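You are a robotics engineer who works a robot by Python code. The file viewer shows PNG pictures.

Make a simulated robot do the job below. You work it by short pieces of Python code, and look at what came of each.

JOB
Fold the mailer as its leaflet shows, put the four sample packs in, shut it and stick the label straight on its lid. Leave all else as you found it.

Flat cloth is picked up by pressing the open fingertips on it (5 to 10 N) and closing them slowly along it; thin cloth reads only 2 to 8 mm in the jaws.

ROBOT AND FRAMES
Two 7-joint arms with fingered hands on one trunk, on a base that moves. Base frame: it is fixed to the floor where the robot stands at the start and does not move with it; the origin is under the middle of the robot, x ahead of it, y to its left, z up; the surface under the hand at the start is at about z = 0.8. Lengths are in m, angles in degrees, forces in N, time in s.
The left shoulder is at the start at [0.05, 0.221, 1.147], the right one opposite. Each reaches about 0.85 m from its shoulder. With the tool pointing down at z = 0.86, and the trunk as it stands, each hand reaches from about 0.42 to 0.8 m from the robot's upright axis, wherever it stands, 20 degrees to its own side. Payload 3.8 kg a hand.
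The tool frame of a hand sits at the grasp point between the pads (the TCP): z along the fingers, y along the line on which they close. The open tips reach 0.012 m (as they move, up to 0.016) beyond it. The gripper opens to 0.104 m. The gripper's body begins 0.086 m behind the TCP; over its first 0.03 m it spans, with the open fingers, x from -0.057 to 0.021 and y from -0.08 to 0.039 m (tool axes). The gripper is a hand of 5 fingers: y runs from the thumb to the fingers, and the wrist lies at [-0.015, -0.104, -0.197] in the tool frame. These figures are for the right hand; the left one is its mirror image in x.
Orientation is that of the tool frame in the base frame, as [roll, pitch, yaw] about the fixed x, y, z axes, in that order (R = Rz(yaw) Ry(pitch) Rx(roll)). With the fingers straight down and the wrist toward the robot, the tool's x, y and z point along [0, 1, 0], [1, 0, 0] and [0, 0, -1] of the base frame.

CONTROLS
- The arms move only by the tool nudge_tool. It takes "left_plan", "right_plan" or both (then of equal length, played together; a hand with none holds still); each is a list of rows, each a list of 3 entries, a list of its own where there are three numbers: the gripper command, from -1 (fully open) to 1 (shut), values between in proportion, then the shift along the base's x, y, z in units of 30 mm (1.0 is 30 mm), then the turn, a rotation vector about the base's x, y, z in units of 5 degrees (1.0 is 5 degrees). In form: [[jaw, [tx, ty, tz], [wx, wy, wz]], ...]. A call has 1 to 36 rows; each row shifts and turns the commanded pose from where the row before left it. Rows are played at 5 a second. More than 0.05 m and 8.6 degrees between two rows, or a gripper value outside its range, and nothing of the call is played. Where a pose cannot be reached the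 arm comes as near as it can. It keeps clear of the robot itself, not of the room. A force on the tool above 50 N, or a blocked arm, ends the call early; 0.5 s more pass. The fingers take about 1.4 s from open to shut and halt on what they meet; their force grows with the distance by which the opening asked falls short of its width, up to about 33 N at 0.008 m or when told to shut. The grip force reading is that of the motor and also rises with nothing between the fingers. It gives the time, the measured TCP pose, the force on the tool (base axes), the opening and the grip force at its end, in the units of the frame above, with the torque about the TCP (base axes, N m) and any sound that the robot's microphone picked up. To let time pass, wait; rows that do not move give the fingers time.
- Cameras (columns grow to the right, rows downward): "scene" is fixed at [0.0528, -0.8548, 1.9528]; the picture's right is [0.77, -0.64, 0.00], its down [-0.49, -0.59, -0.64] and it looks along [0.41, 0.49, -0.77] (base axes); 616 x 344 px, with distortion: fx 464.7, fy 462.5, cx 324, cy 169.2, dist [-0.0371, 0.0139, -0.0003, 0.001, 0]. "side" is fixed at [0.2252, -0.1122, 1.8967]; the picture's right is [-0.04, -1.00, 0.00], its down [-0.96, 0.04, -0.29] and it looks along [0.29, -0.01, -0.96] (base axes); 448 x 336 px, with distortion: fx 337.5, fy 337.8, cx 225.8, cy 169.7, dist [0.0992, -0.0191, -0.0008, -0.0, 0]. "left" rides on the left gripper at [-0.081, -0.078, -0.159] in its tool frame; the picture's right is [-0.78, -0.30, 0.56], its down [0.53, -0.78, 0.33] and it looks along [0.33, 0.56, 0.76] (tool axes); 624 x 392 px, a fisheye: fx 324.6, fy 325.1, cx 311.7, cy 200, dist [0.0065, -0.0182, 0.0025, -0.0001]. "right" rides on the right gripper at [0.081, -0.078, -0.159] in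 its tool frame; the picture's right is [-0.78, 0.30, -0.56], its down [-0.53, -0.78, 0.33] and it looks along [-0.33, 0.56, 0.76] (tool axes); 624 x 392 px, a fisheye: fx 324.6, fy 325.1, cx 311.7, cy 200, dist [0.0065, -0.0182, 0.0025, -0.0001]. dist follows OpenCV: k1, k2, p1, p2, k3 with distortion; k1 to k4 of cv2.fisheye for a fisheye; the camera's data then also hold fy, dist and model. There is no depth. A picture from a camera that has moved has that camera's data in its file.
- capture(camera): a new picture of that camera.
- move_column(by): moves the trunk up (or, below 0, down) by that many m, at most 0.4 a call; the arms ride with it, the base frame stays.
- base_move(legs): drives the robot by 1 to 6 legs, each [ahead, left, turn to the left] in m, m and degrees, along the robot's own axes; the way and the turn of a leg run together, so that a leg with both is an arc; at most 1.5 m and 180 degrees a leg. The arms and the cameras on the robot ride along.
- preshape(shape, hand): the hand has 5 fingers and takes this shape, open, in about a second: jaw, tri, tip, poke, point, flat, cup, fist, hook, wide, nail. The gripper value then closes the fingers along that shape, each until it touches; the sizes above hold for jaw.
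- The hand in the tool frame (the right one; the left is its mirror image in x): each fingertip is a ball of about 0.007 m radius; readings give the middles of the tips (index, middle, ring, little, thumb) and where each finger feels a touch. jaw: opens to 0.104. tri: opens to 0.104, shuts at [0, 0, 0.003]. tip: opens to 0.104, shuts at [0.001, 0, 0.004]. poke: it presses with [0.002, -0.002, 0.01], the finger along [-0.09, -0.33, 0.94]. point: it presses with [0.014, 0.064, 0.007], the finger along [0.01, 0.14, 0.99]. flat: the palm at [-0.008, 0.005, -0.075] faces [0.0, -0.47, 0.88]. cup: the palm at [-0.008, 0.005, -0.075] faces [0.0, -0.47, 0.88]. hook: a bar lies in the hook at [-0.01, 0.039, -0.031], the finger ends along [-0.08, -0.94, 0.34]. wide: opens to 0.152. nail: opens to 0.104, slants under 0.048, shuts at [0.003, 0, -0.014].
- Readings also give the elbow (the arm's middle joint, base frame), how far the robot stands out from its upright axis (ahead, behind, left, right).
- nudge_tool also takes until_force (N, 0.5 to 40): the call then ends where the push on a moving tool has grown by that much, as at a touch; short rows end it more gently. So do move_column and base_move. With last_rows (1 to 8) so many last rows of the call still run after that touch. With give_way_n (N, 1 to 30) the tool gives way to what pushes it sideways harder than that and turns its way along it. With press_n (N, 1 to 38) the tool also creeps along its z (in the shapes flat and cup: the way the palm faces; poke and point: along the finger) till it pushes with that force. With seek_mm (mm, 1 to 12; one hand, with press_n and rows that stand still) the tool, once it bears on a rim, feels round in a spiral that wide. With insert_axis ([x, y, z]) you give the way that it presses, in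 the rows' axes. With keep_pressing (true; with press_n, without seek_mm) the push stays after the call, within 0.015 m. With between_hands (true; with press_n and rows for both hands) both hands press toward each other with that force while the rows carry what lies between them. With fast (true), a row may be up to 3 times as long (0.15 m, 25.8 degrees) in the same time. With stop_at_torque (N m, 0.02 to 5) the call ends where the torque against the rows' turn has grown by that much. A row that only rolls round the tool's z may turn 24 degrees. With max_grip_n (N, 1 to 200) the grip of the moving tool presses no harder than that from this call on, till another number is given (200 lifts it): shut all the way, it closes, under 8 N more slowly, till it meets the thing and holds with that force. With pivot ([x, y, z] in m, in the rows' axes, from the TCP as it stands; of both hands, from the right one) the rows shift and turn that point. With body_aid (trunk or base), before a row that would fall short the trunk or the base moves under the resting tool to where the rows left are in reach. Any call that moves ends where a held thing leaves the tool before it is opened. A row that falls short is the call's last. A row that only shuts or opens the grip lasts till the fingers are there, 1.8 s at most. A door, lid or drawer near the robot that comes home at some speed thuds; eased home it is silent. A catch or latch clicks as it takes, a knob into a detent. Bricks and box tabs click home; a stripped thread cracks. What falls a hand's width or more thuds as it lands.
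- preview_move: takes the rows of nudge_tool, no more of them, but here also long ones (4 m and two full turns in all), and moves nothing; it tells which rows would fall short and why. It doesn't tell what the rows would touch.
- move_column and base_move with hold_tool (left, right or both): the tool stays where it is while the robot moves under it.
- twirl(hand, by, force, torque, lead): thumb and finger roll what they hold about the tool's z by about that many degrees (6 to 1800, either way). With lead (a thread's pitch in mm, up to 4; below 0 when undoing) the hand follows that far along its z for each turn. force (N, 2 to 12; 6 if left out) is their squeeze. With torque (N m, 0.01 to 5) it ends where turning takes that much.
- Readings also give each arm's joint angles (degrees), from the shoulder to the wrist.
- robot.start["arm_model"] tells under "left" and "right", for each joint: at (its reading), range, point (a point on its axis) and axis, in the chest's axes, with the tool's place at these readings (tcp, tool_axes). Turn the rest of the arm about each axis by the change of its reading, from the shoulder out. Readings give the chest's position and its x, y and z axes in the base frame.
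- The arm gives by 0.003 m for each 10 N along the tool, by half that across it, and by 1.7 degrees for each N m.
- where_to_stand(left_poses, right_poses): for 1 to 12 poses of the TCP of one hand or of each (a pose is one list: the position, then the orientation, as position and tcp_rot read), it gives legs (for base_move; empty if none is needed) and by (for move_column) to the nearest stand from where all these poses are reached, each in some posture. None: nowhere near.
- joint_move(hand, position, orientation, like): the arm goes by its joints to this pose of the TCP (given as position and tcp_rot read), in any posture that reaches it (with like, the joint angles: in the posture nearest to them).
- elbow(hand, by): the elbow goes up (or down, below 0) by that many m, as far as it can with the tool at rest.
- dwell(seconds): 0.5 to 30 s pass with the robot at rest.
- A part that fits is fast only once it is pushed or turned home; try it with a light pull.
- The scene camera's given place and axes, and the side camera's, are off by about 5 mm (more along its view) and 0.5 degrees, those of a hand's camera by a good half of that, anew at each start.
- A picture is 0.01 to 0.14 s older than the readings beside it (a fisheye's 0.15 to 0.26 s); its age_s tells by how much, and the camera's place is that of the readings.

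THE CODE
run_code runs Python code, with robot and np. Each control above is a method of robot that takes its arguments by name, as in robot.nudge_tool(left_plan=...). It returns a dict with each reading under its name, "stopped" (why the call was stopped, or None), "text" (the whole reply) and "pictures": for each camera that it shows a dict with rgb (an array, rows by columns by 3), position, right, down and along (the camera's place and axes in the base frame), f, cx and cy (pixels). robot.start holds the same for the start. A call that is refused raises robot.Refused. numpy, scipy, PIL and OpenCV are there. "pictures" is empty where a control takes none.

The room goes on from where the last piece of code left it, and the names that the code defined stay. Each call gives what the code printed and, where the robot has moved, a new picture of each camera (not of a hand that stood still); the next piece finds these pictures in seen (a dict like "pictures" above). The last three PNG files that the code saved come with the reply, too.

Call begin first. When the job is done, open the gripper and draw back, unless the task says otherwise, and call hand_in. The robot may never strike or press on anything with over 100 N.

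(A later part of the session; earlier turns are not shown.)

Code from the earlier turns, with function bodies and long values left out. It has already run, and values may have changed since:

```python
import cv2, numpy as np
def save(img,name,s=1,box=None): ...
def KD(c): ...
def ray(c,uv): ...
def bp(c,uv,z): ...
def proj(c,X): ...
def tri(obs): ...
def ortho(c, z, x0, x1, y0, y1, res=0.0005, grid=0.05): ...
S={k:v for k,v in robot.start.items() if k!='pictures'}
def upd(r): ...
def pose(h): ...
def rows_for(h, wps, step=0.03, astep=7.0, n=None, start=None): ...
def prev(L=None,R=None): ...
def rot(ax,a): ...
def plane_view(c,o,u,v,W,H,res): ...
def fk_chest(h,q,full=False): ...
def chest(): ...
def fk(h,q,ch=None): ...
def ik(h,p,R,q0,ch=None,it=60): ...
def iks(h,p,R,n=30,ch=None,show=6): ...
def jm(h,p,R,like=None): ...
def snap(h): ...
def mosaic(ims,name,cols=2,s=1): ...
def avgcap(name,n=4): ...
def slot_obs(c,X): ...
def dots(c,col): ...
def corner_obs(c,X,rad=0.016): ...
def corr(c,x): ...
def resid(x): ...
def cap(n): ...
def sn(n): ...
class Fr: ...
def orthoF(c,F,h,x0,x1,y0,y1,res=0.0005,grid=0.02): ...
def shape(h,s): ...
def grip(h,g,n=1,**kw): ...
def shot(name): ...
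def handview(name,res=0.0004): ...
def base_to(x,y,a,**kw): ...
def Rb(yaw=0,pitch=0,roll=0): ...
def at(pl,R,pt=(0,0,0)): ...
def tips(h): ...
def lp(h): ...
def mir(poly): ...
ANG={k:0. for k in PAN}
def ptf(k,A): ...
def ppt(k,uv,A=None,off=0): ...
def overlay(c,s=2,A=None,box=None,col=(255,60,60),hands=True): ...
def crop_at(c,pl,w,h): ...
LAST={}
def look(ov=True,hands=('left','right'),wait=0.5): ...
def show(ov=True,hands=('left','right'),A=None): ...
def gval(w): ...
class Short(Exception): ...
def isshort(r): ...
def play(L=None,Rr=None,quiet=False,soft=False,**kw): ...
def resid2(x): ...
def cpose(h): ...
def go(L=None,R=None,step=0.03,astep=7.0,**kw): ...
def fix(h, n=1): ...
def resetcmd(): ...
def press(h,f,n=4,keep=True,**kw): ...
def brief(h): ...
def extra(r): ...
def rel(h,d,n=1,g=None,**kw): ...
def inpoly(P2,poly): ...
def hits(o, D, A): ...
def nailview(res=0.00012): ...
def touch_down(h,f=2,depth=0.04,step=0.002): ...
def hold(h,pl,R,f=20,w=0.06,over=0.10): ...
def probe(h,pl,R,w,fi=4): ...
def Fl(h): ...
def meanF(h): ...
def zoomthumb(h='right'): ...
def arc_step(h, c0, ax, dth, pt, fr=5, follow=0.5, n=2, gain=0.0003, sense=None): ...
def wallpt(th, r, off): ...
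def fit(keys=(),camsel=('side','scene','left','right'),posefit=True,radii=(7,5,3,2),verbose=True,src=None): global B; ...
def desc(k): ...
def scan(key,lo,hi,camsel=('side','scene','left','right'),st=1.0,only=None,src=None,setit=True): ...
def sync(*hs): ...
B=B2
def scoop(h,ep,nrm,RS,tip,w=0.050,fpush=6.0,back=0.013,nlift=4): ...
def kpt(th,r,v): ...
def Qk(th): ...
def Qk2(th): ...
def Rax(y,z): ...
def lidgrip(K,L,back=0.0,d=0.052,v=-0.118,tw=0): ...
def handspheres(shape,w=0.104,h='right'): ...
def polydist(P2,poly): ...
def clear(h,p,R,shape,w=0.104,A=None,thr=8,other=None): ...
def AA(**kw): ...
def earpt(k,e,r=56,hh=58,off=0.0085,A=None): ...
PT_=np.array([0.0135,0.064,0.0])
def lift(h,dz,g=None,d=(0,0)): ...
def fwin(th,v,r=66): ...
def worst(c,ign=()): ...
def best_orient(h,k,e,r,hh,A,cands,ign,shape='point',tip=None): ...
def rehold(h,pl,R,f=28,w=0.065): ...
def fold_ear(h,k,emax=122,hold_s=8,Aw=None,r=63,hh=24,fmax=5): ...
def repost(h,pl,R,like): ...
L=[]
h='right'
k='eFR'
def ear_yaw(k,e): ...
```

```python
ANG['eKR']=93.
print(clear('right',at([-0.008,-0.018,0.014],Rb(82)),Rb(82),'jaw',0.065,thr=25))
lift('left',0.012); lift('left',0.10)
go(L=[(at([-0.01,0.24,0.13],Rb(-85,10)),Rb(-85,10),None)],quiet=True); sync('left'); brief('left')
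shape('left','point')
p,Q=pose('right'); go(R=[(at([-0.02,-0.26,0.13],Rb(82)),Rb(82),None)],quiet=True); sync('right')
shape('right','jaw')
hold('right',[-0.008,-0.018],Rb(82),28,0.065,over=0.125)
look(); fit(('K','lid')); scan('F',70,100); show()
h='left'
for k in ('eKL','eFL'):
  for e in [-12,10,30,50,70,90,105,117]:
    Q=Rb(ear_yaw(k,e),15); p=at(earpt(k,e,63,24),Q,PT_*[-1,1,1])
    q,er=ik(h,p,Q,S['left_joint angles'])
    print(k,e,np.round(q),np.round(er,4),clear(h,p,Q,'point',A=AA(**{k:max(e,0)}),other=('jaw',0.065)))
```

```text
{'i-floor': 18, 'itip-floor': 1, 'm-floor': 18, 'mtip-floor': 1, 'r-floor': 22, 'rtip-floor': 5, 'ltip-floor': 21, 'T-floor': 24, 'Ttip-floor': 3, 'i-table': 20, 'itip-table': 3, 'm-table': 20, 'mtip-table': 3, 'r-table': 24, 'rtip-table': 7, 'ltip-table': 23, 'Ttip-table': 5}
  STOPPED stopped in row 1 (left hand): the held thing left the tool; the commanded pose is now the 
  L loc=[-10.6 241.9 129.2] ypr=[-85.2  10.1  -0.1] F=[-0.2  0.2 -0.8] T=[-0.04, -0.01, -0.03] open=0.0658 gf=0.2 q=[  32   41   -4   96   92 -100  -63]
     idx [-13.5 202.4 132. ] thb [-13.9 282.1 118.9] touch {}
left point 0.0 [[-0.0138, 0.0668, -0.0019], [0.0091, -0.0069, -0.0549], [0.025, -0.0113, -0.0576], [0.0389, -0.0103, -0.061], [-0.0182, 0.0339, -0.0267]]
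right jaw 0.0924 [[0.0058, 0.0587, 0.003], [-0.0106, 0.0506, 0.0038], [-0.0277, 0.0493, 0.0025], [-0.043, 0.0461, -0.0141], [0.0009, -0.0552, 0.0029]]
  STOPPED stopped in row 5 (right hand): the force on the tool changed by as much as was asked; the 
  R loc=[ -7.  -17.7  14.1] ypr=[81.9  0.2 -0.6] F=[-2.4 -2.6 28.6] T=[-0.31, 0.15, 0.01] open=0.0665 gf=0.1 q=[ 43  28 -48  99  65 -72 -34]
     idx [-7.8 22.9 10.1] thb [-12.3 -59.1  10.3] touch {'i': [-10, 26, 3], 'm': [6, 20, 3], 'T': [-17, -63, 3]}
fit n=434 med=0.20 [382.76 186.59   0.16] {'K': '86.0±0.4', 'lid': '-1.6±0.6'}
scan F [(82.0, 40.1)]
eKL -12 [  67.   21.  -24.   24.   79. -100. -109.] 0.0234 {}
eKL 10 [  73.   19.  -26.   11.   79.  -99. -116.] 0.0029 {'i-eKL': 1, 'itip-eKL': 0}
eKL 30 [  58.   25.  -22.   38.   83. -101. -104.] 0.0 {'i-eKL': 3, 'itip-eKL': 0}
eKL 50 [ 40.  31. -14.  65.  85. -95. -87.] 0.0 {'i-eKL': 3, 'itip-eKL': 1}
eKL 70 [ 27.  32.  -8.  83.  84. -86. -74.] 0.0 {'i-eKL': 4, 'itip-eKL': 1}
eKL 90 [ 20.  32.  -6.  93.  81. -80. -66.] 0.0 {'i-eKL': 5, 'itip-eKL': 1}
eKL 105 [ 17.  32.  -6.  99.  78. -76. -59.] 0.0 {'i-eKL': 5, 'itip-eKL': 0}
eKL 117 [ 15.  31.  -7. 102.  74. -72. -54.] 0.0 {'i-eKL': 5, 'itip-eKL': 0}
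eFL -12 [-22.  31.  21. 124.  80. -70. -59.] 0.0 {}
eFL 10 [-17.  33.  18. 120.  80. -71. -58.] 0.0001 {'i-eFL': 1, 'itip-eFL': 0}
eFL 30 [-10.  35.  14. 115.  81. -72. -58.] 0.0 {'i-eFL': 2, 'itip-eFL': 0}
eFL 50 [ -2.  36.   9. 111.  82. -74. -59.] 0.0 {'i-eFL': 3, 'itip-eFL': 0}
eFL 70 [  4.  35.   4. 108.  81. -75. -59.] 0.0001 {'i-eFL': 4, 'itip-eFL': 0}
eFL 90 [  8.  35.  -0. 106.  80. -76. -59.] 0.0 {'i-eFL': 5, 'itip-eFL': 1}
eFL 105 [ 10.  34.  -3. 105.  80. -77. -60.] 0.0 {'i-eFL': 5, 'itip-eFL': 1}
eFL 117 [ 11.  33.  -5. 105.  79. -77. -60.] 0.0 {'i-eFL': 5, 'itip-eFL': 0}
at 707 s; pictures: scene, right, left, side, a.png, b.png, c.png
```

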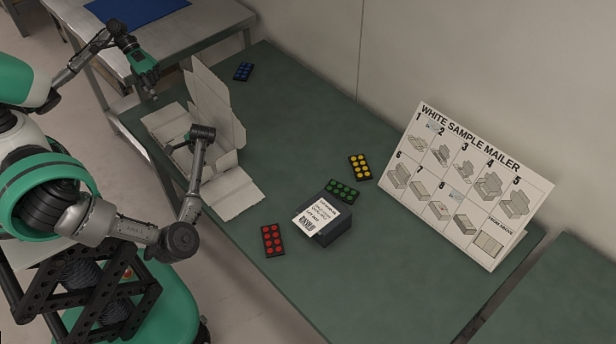

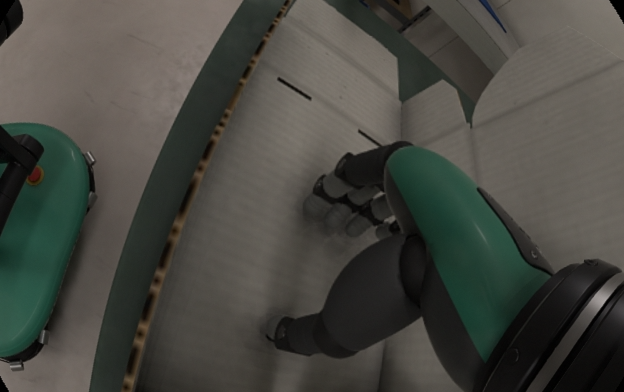

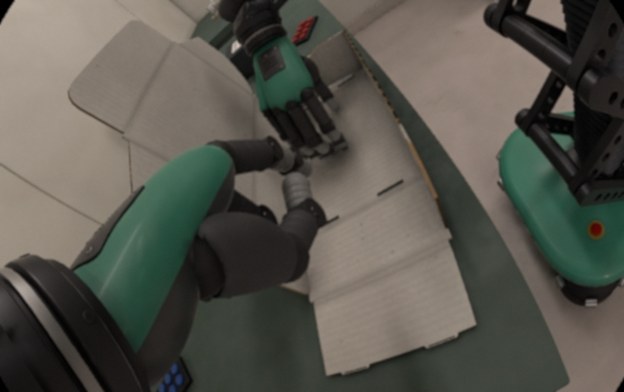

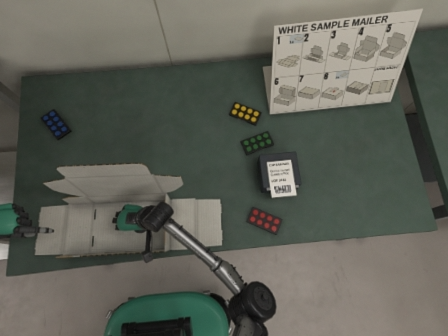

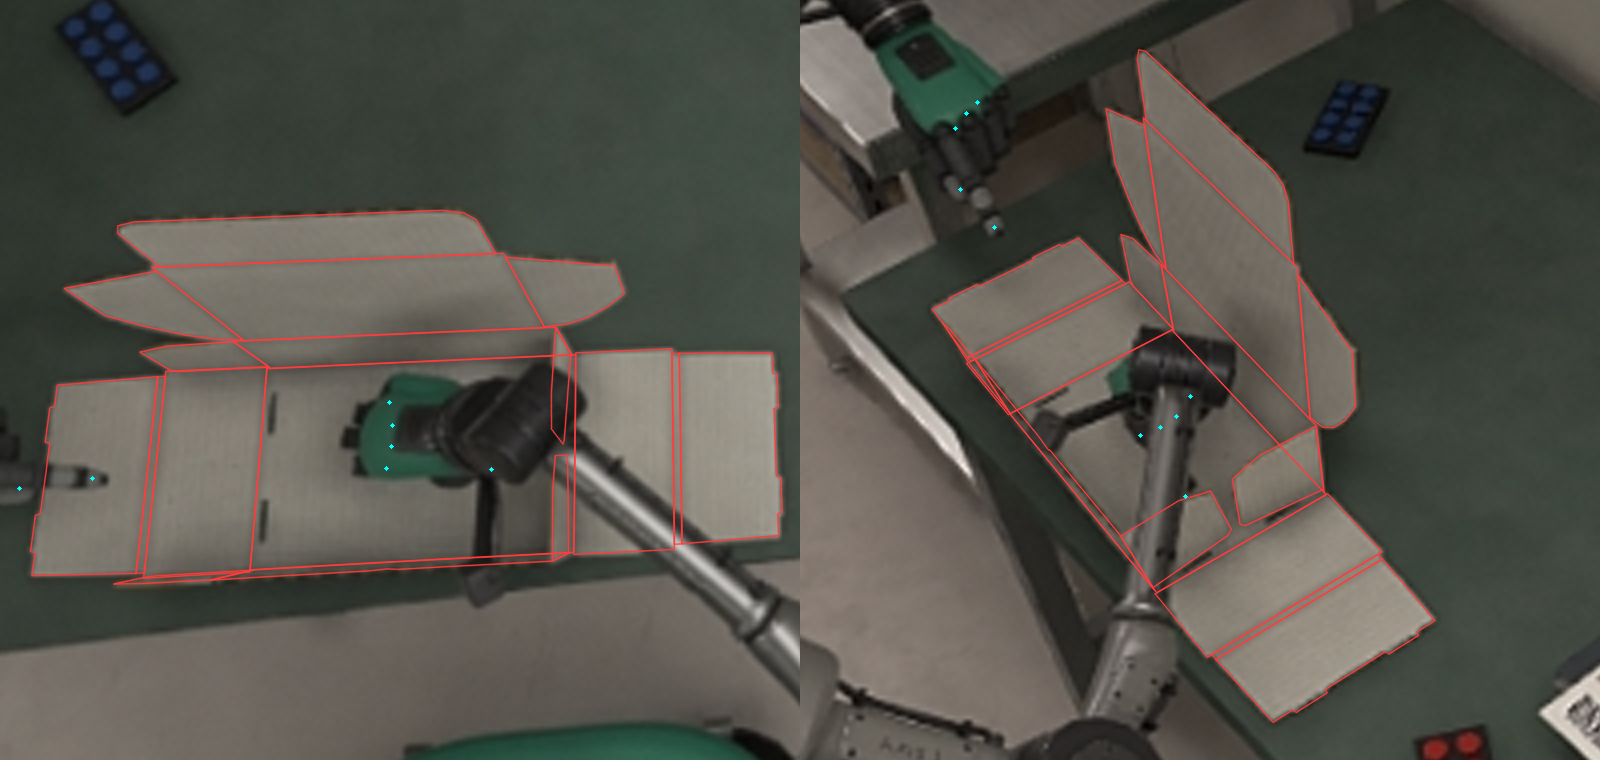

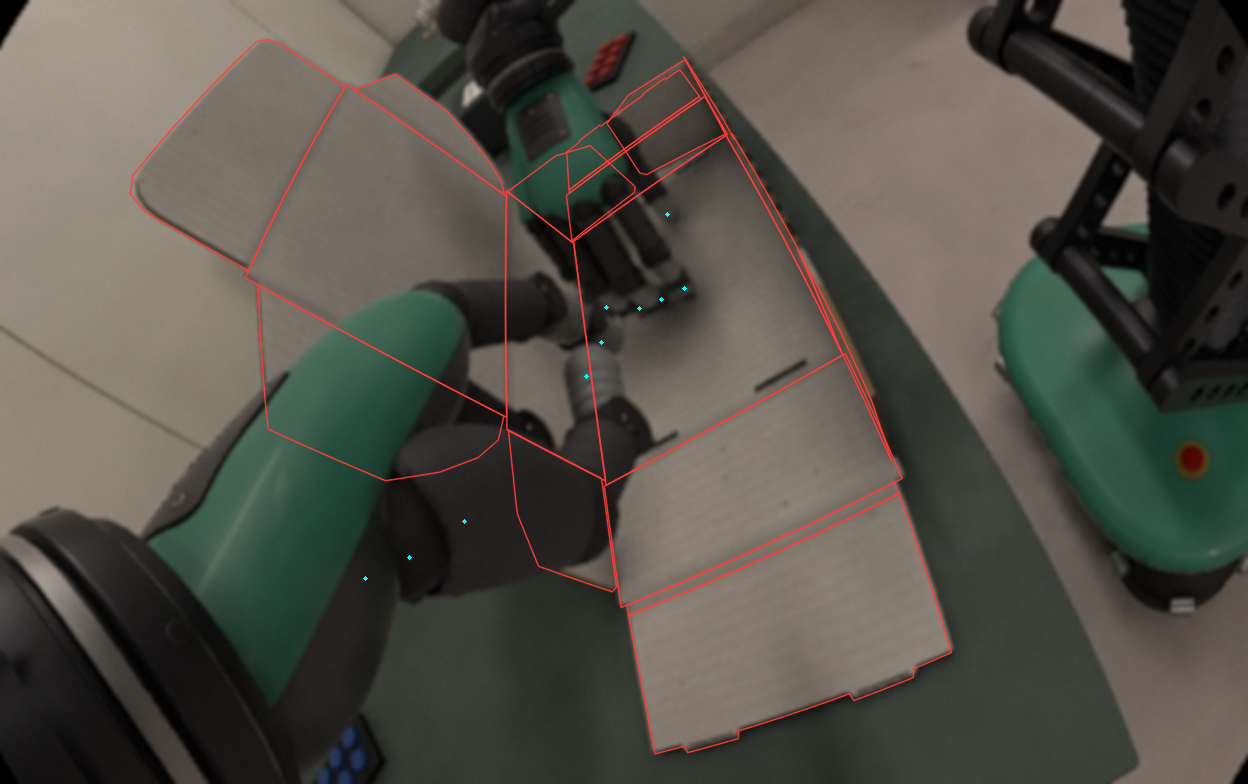

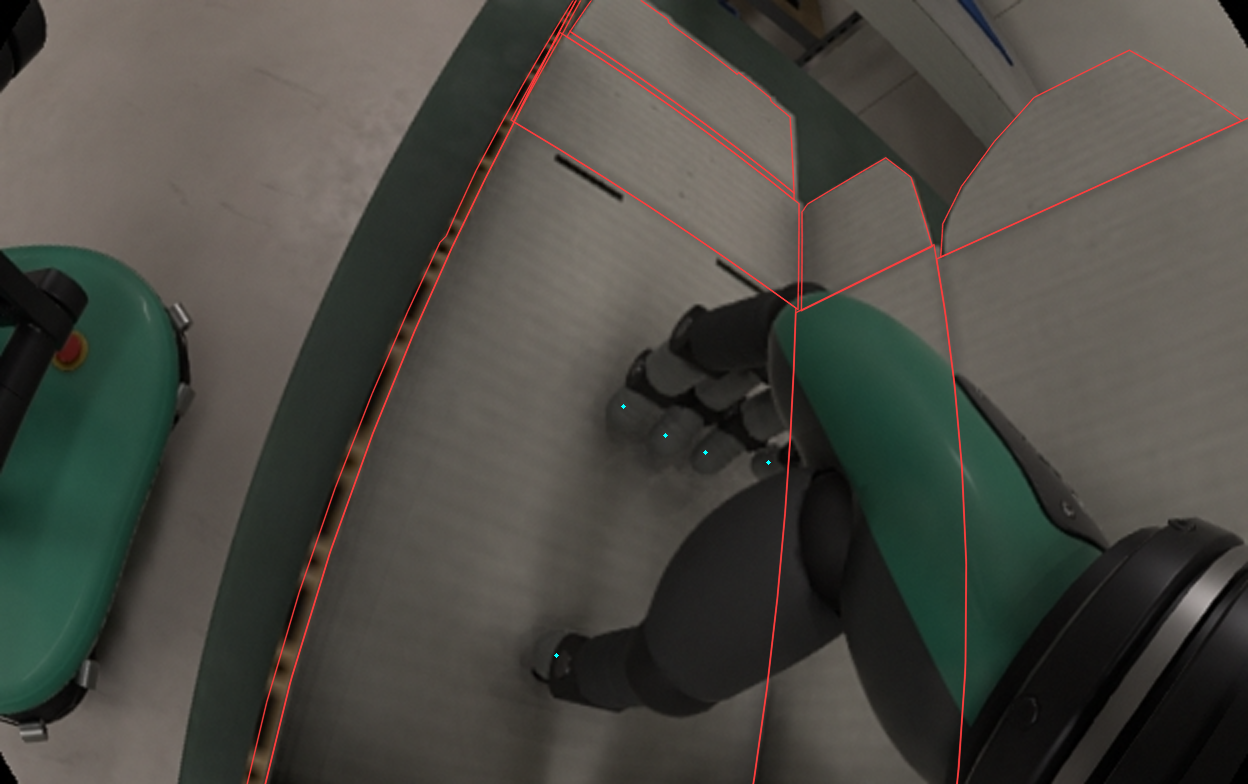

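```python
print({k:S[k] for k in S if 'chest' in k or 'elbow' in k or 'robot' in k})
ok=fold_ear('left','eFL',emax=116)
look(); scan('F',65,100); scan('eFL',60,120); show()
print({k:S[k] for k in S if 'chest' in k or 'elbow' in k or 'robot' in k})
```

```text
{'left_elbow': [0.0702, 0.5768, 0.976], 'right_elbow': [0.1507, -0.1726, 0.9573], 'robot x, y, heading': [-0.0807, 0.1616, 2.3], 'chest position': [-0.0778, 0.1593, 1.1687], 'chest axes': [[0.9921, 0.036, -0.1205], [-0.0362, 0.9993, 0.0002], [0.1204, 0.0041, 0.9927]]}
5 [-0.3 -0.5 -0.6] | 15 [-0.8  1.2 -0.2] | 25 [-1.5  0.1 -0.5] | 35 [-0.9  0.5  0.9] | 45 [-1.6  1.   0.3] | 55 [-0.6  0.4 -0.3] | 65 [-0.2  0.4 -0.6] | 75 [0.  1.3 1.4] | 85 [ 1.  -0.1  0.4] | 95 [-0.2  0.5 -0.8] | 105 [0.6 0.5 0.1] | 116 [0.5 1.1 0.3] | 
  L loc=[-30.1 164.9  17.1] ypr=[-71.1  15.2  -0.2] F=[0.1 1.1 1. ] T=[-0.01, -0.03, 0.03] open=0.0961 gf=0.0 q=[ 11  29  -1 106  76 -81 -61]
     idx [-24.2 105.7  33. ] thb [-39.5 137.5  51.7] touch {'i': [-27, 97, 29]}
scan F [(83.0, 28.4), (77.0, 23.8), (65.0, 19.6)]
scan eFL [(90.0, 12.2)]
{'left_elbow': [-0.0361, 0.5715, 0.937], 'right_elbow': [0.1503, -0.1702, 0.9579], 'robot x, y, heading': [-0.0807, 0.1616, 2.3], 'chest position': [-0.0768, 0.1586, 1.1691], 'chest axes': [[0.992, 0.036, -0.1207], [-0.0363, 0.9993, -0.0001], [0.1207, 0.0044, 0.9927]]}
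at 736 s; pictures: scene, left, side, a.png, b.png, c.png
```

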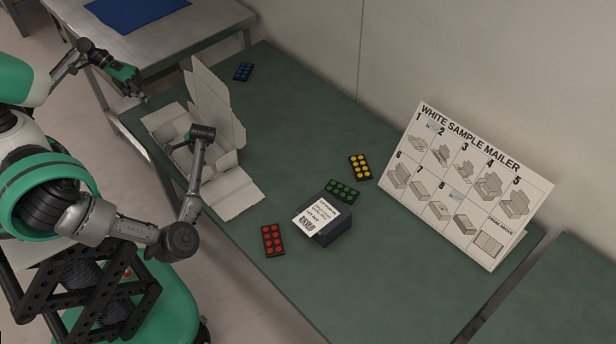

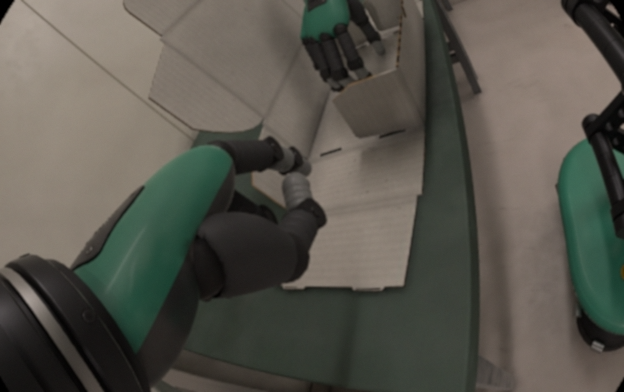

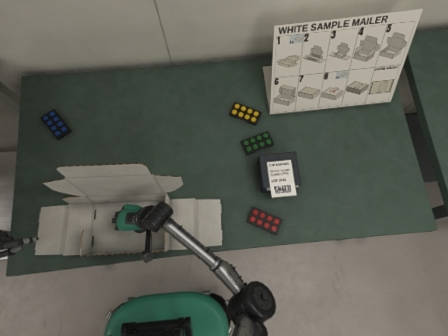

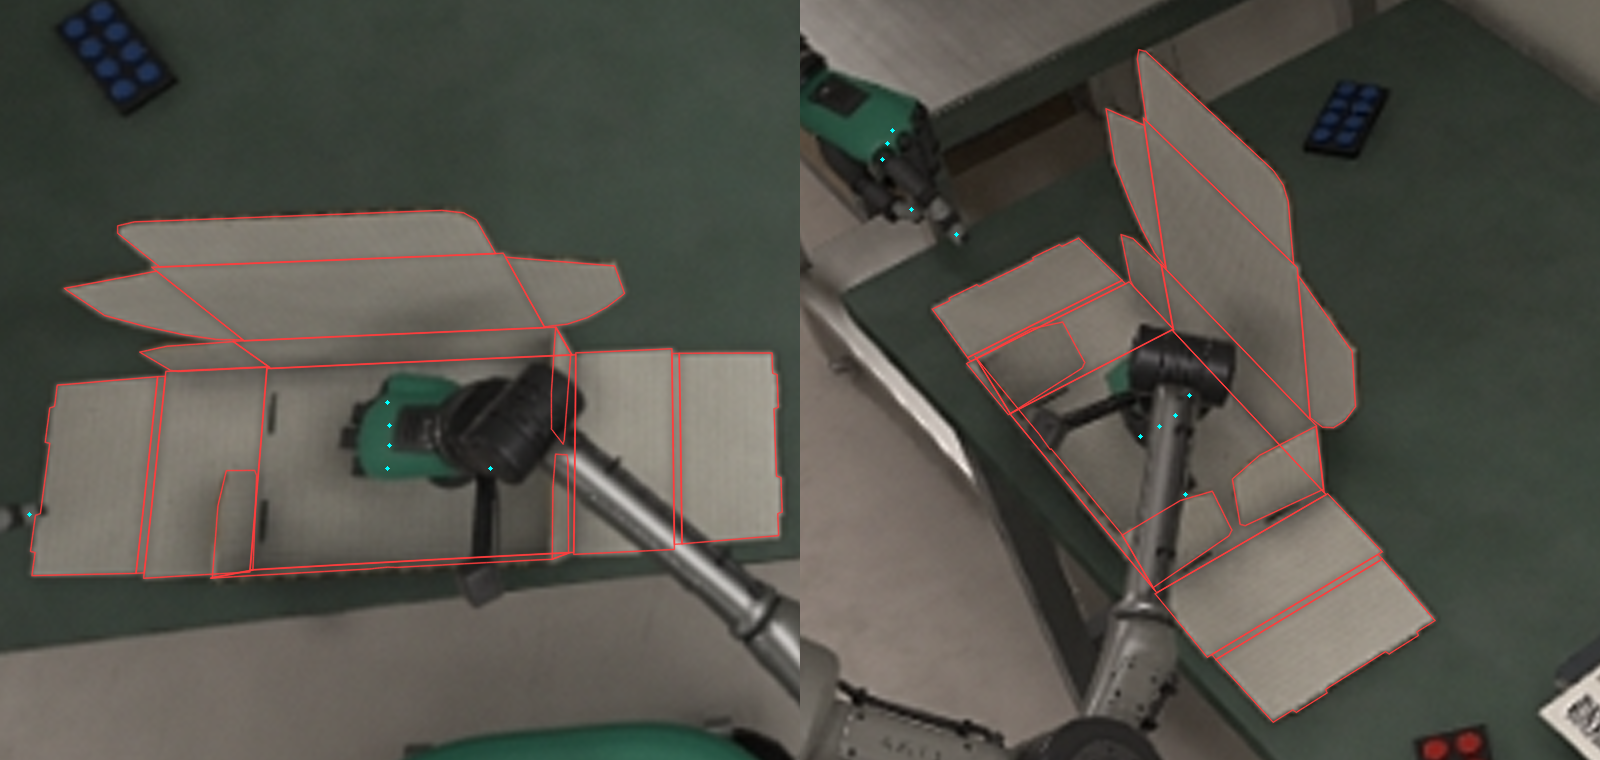

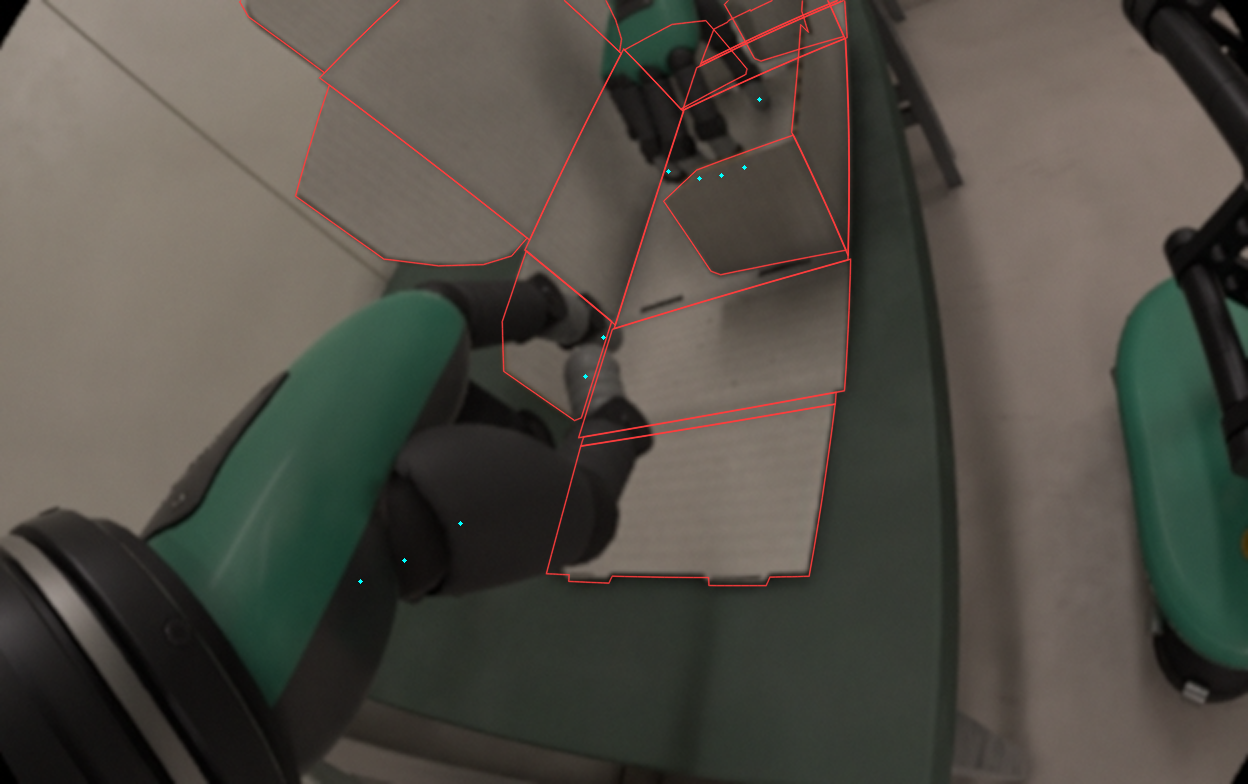

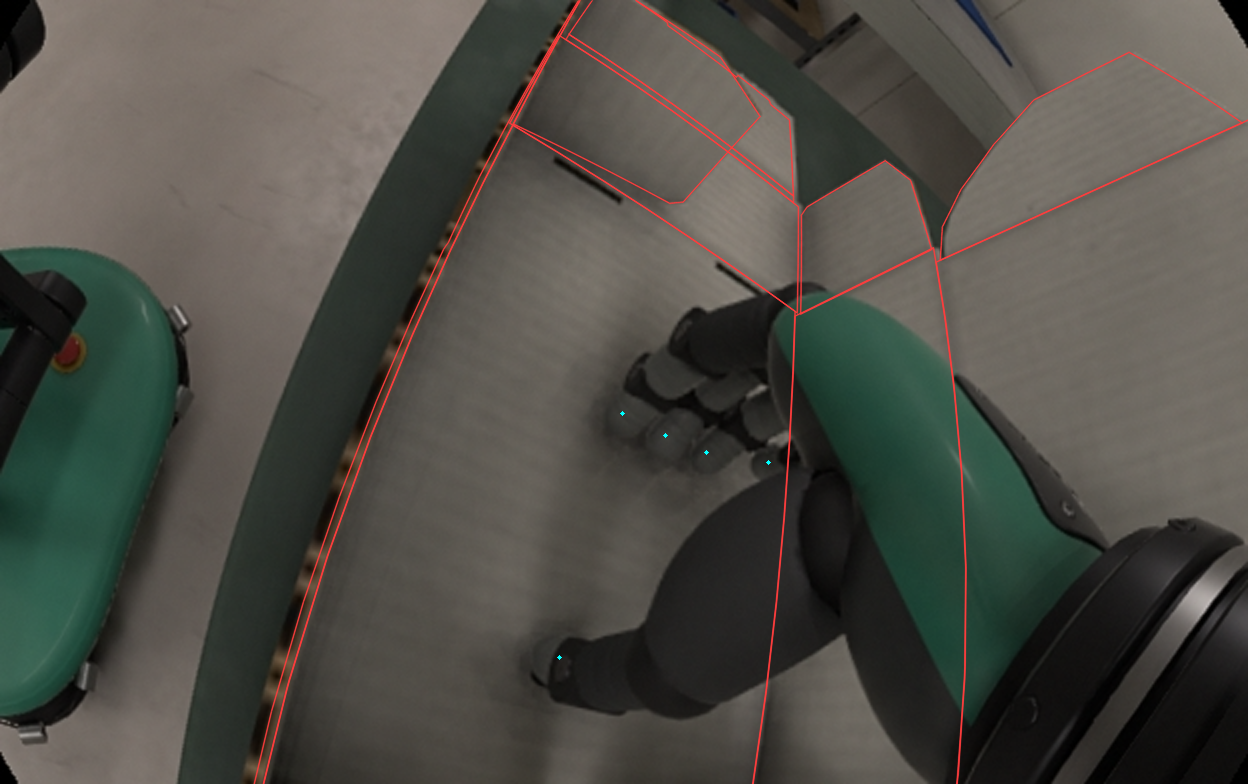

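```python
press('right',10,4)
base_to(-0.015,0.20,2.3,hold_tool='right'); sync(); press('right',28,6)
look(); fit(('K','lid')); show()
h='left';k='eKL'
for e in [-12,10,30,50,70,90,105,117]:
    Q=Rb(ear_yaw(k,e),15); p=at(earpt(k,e,63,24),Q,PT_*[-1,1,1])
    q,er=ik(h,p,Q,S['left_joint angles'])
    print(k,e,np.round(q),np.round(er,4),clear(h,p,Q,'point',A=AA(**{k:max(e,0)}),other=('jaw',0.065)),np.round(fk(h,q)[2][3],2))
Q=Rb(ear_yaw(k,-12),15); p=at(earpt(k,-12,63,24)+[0,0.06,0.075],Q,PT_*[-1,1,1]); q,er=ik(h,p,Q,S['left_joint angles']); print(np.round(q),er,np.round(fk(h,q)[2],2))
prev(L=[(p,Q,None)])
for z in (0.75,0.8,0.85,0.9,0.95): print(z,np.round(bp(LAST['scene'],np.array([[128,85],[257,12]],float),z),2).tolist())
```

```text
R loc=[ -7.3 -18.5  14.4] ypr=[82.1  0.2 -0.3] F=[ 1.2 -0.1  8.4] T=[0.01, -0.04, -0.01] open=0.0649 gf=0.5 q=[ 43  28 -47  99  65 -72 -34]
     idx [-8.8 21.  10.2] thb [-13.5 -58.9  11. ] touch {'i': [-11, 23, 3], 'm': [6, 18, 3], 'T': [-18, -64, 4]}
base [-0.0145, 0.1997, 1.9]
  R loc=[ -7.7 -18.3  14.1] ypr=[82.   0.3 -0.6] F=[-1.   0.2 26.4] T=[-0.21, 0.11, 0.0] open=0.0647 gf=0.3 q=[ 33  40 -45 116  64 -70 -30]
     idx [-8.5 20.3 10.6] thb [-13.5 -58.2  10.7] touch {'i': [-12, 23, 3], 'm': [6, 19, 1], 'T': [-17, -64, 3]}
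fit n=448 med=0.20 [382.85 186.69   0.19] {'K': '85.8±0.4', 'lid': '-1.2±0.5'}
eKL -12 [ 48.  27. -21.  56.  86. -98. -94.] 0.0 {} [0.21 0.55 0.98]
eKL 10 [ 42.  30. -19.  65.  88. -98. -91.] 0.0 {'i-eKL': 1, 'itip-eKL': 0} [0.19 0.57 0.97]
eKL 30 [ 37.  32. -17.  73.  89. -98. -88.] 0.0 {'i-eKL': 2, 'itip-eKL': 0} [0.17 0.57 0.96]
eKL 50 [ 23.  33.  -9.  90.  87. -91. -77.] 0.0 {'i-eKL': 3, 'itip-eKL': 0} [0.11 0.58 0.94]
eKL 70 [ 12.  32.  -2. 103.  82. -84. -67.] 0.0 {'i-eKL': 4, 'itip-eKL': 0} [0.07 0.58 0.92]
eKL 90 [  5.  30.  -1. 111.  76. -80. -60.] 0.0 {'i-eKL': 5, 'itip-eKL': 0} [0.04 0.57 0.91]
eKL 105 [  2.  28.  -1. 116.  71. -76. -54.] 0.0 {'i-eKL': 5, 'itip-eKL': 0} [0.03 0.56 0.9 ]
eKL 117 [  1.  26.  -3. 118.  67. -73. -50.] 0.0 {'Ttip-eFL': 5, 'i-eKL': 5, 'itip-eKL': 1} [0.02 0.55 0.9 ]
[  54.   33.  -19.   57.   90. -107.  -91.] 4.457976917666053e-06 [[0.02 0.35 1.16]
 [0.02 0.42 1.16]
 [0.07 0.47 1.11]
 [0.22 0.58 1.02]
 [0.32 0.61 1.01]
 [0.54 0.63 1.05]
 [0.54 0.59 1.01]]
every row is in reach
left fingertips at the last pose, as now bent (base frame): [[0.482, 0.428, 0.899], [0.517, 0.506, 0.936], [0.533, 0.508, 0.941], [0.545, 0.508, 0.944], [0.483, 0.466, 0.917]]
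0.75 [[0.37, 0.74, 0.75], [1.07, 0.85, 0.75]]
0.8 [[0.36, 0.67, 0.8], [1.02, 0.78, 0.8]]
0.85 [[0.34, 0.61, 0.85], [0.98, 0.71, 0.85]]
0.9 [[0.33, 0.54, 0.9], [0.94, 0.64, 0.9]]
0.95 [[0.32, 0.47, 0.95], [0.9, 0.56, 0.95]]
at 742 s; pictures: scene, left, side, a.png, b.png, c.png
```

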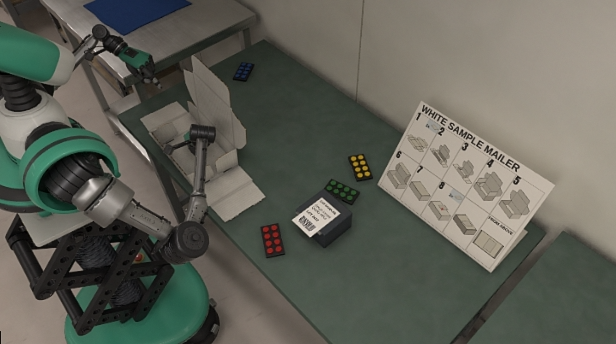

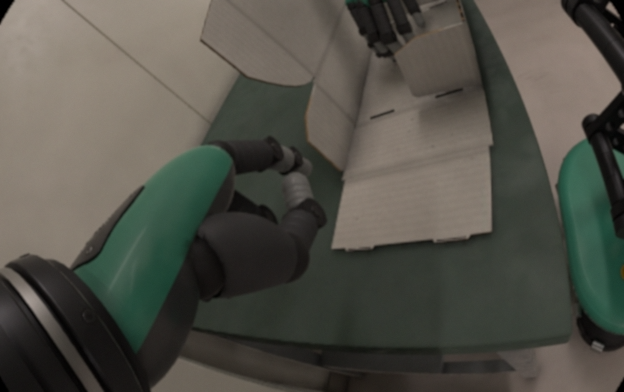

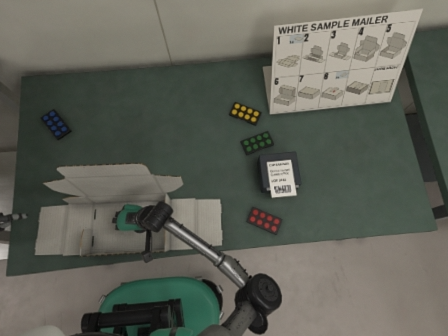

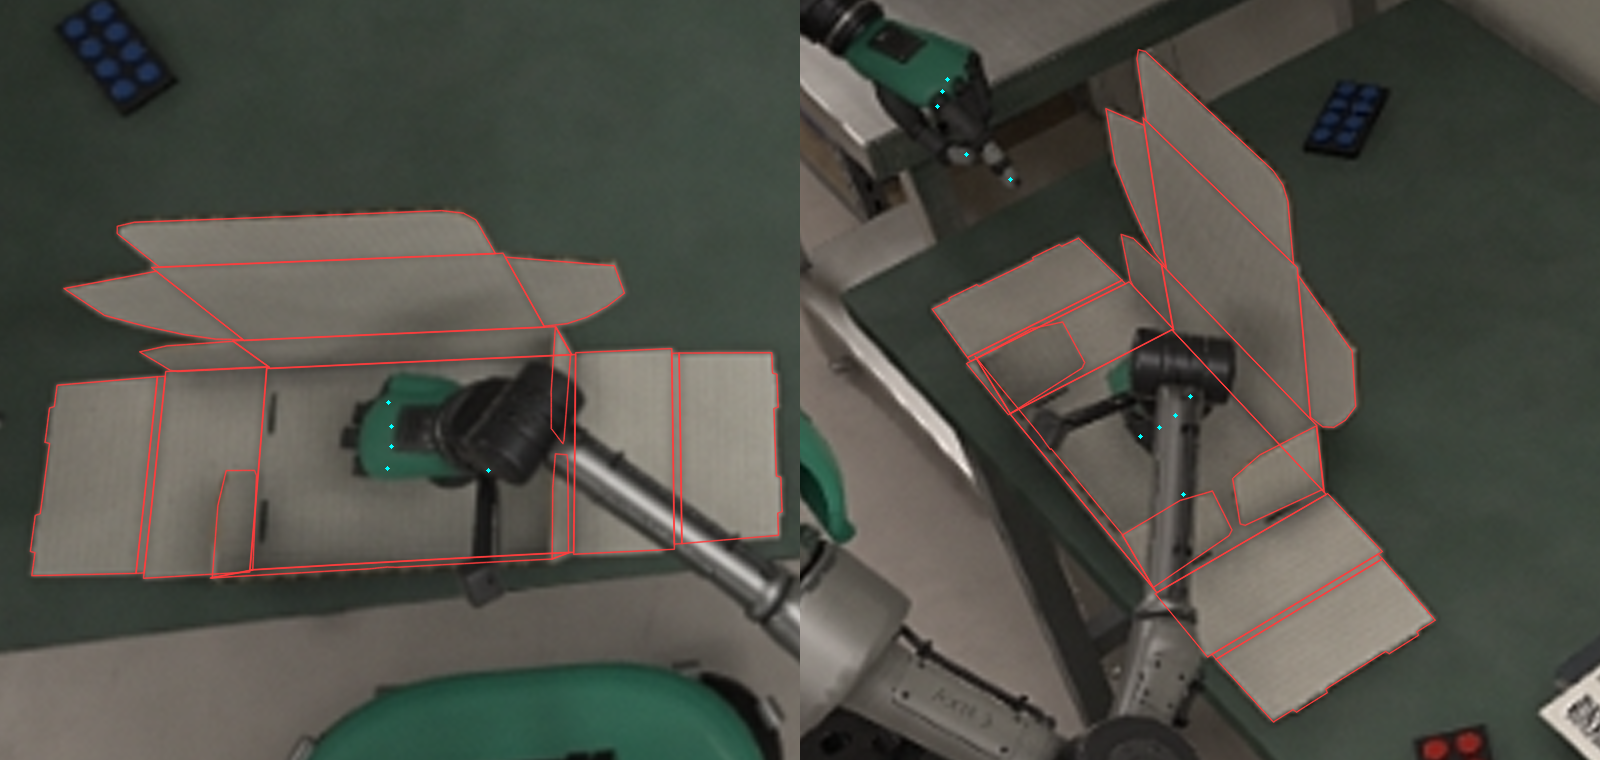

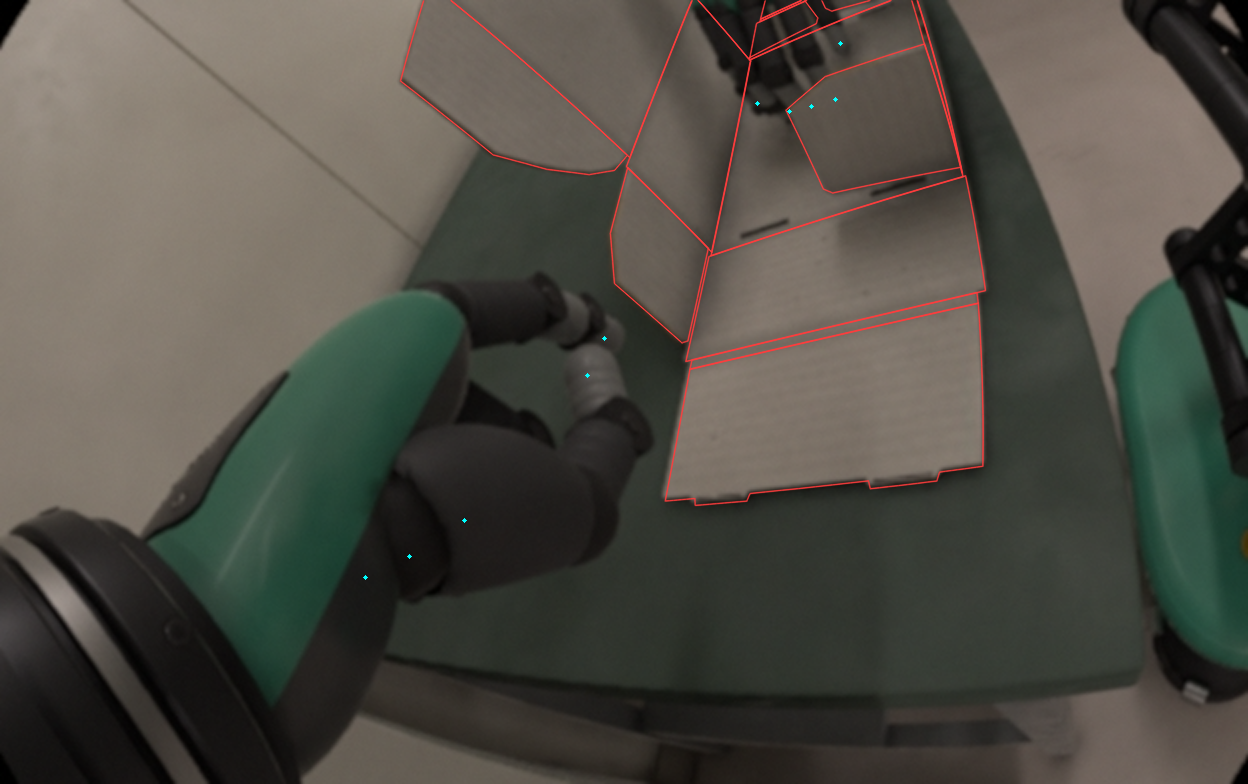

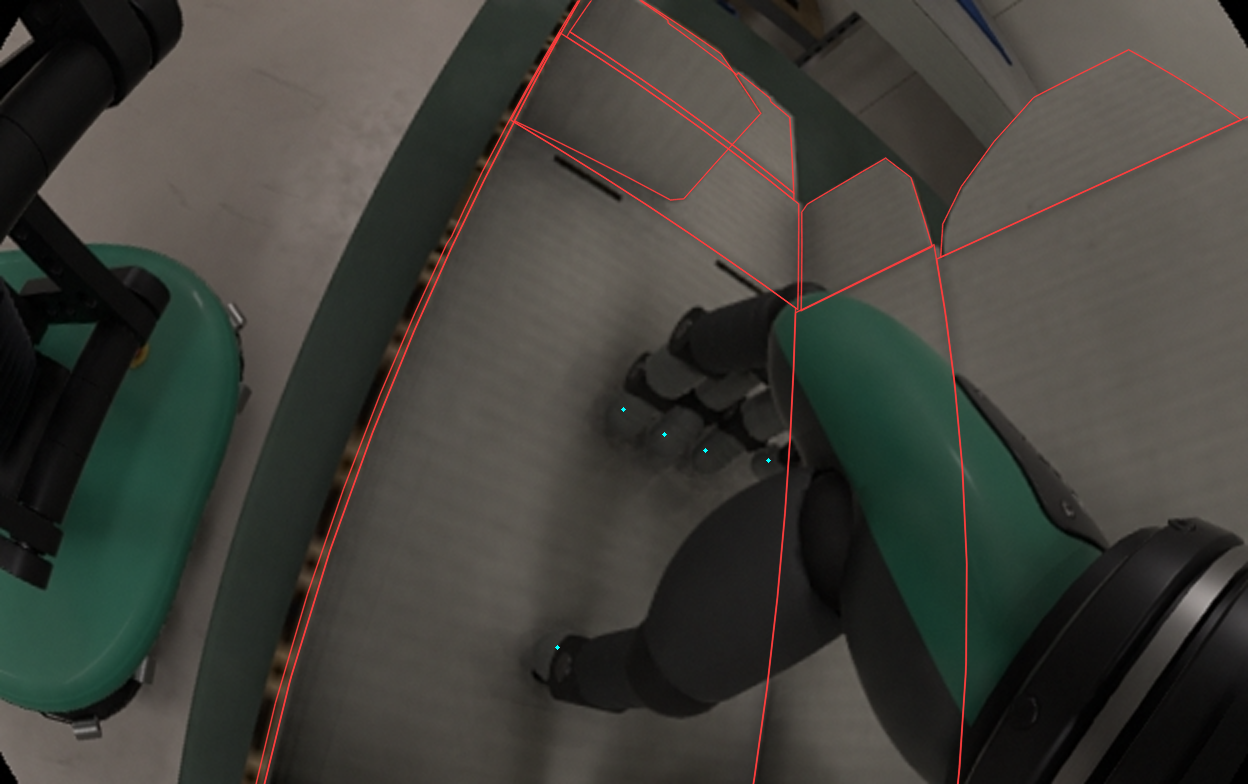

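```python
ok=fold_ear('left','eKL',emax=117)
look(); fit(('K','lid')); scan('F',70,100); scan('eFL',70,110); scan('eKL',60,120); show()
```

```text
5 [-0.2  0.1  0.2] | 15 [-0.3  0.3 -0.9] | 25 [0.3 0.1 0.4] | 35 [ 0.   0.6 -0.5] | 45 [ 1.1  0.3 -0.2] | 55 [ 0.   0.5 -0.4] | 65 [ 0.6 -0.2 -0.6] | 75 [0.1 1.1 0.1] | 85 [ 0.3  0.1 -0.8] | 95 [-0.3  0.3 -0.7] | 105 [ 0.1  0.7 -0.8] | 117 [ 0.6  0.7 -0.5] | 
  L loc=[  3.7 160.8  13.4] ypr=[-63.7  15.4   0.1] F=[-0.8  0.5 -0.1] T=[-0.01, 0.01, 0.0] open=0.0959 gf=0.0 q=[  1  35  -7 118  72 -66 -47]
     idx [17.7 99.8 30.8] thb [ -2.3 132.5  47.9] touch {'i': [25, 96, 27]}
fit n=433 med=0.20 [382.65 186.7    0.24] {'K': '88.4±0.4', 'lid': '-2.3±0.5'}
scan F [(83.0, 33.5)]
scan eFL [(91.0, 9.9), (109.0, 5.4)]
scan eKL [(91.0, 13.8), (120.0, 4.1)]
at 770 s; pictures: scene, left, side, a.png, b.png, c.png
```

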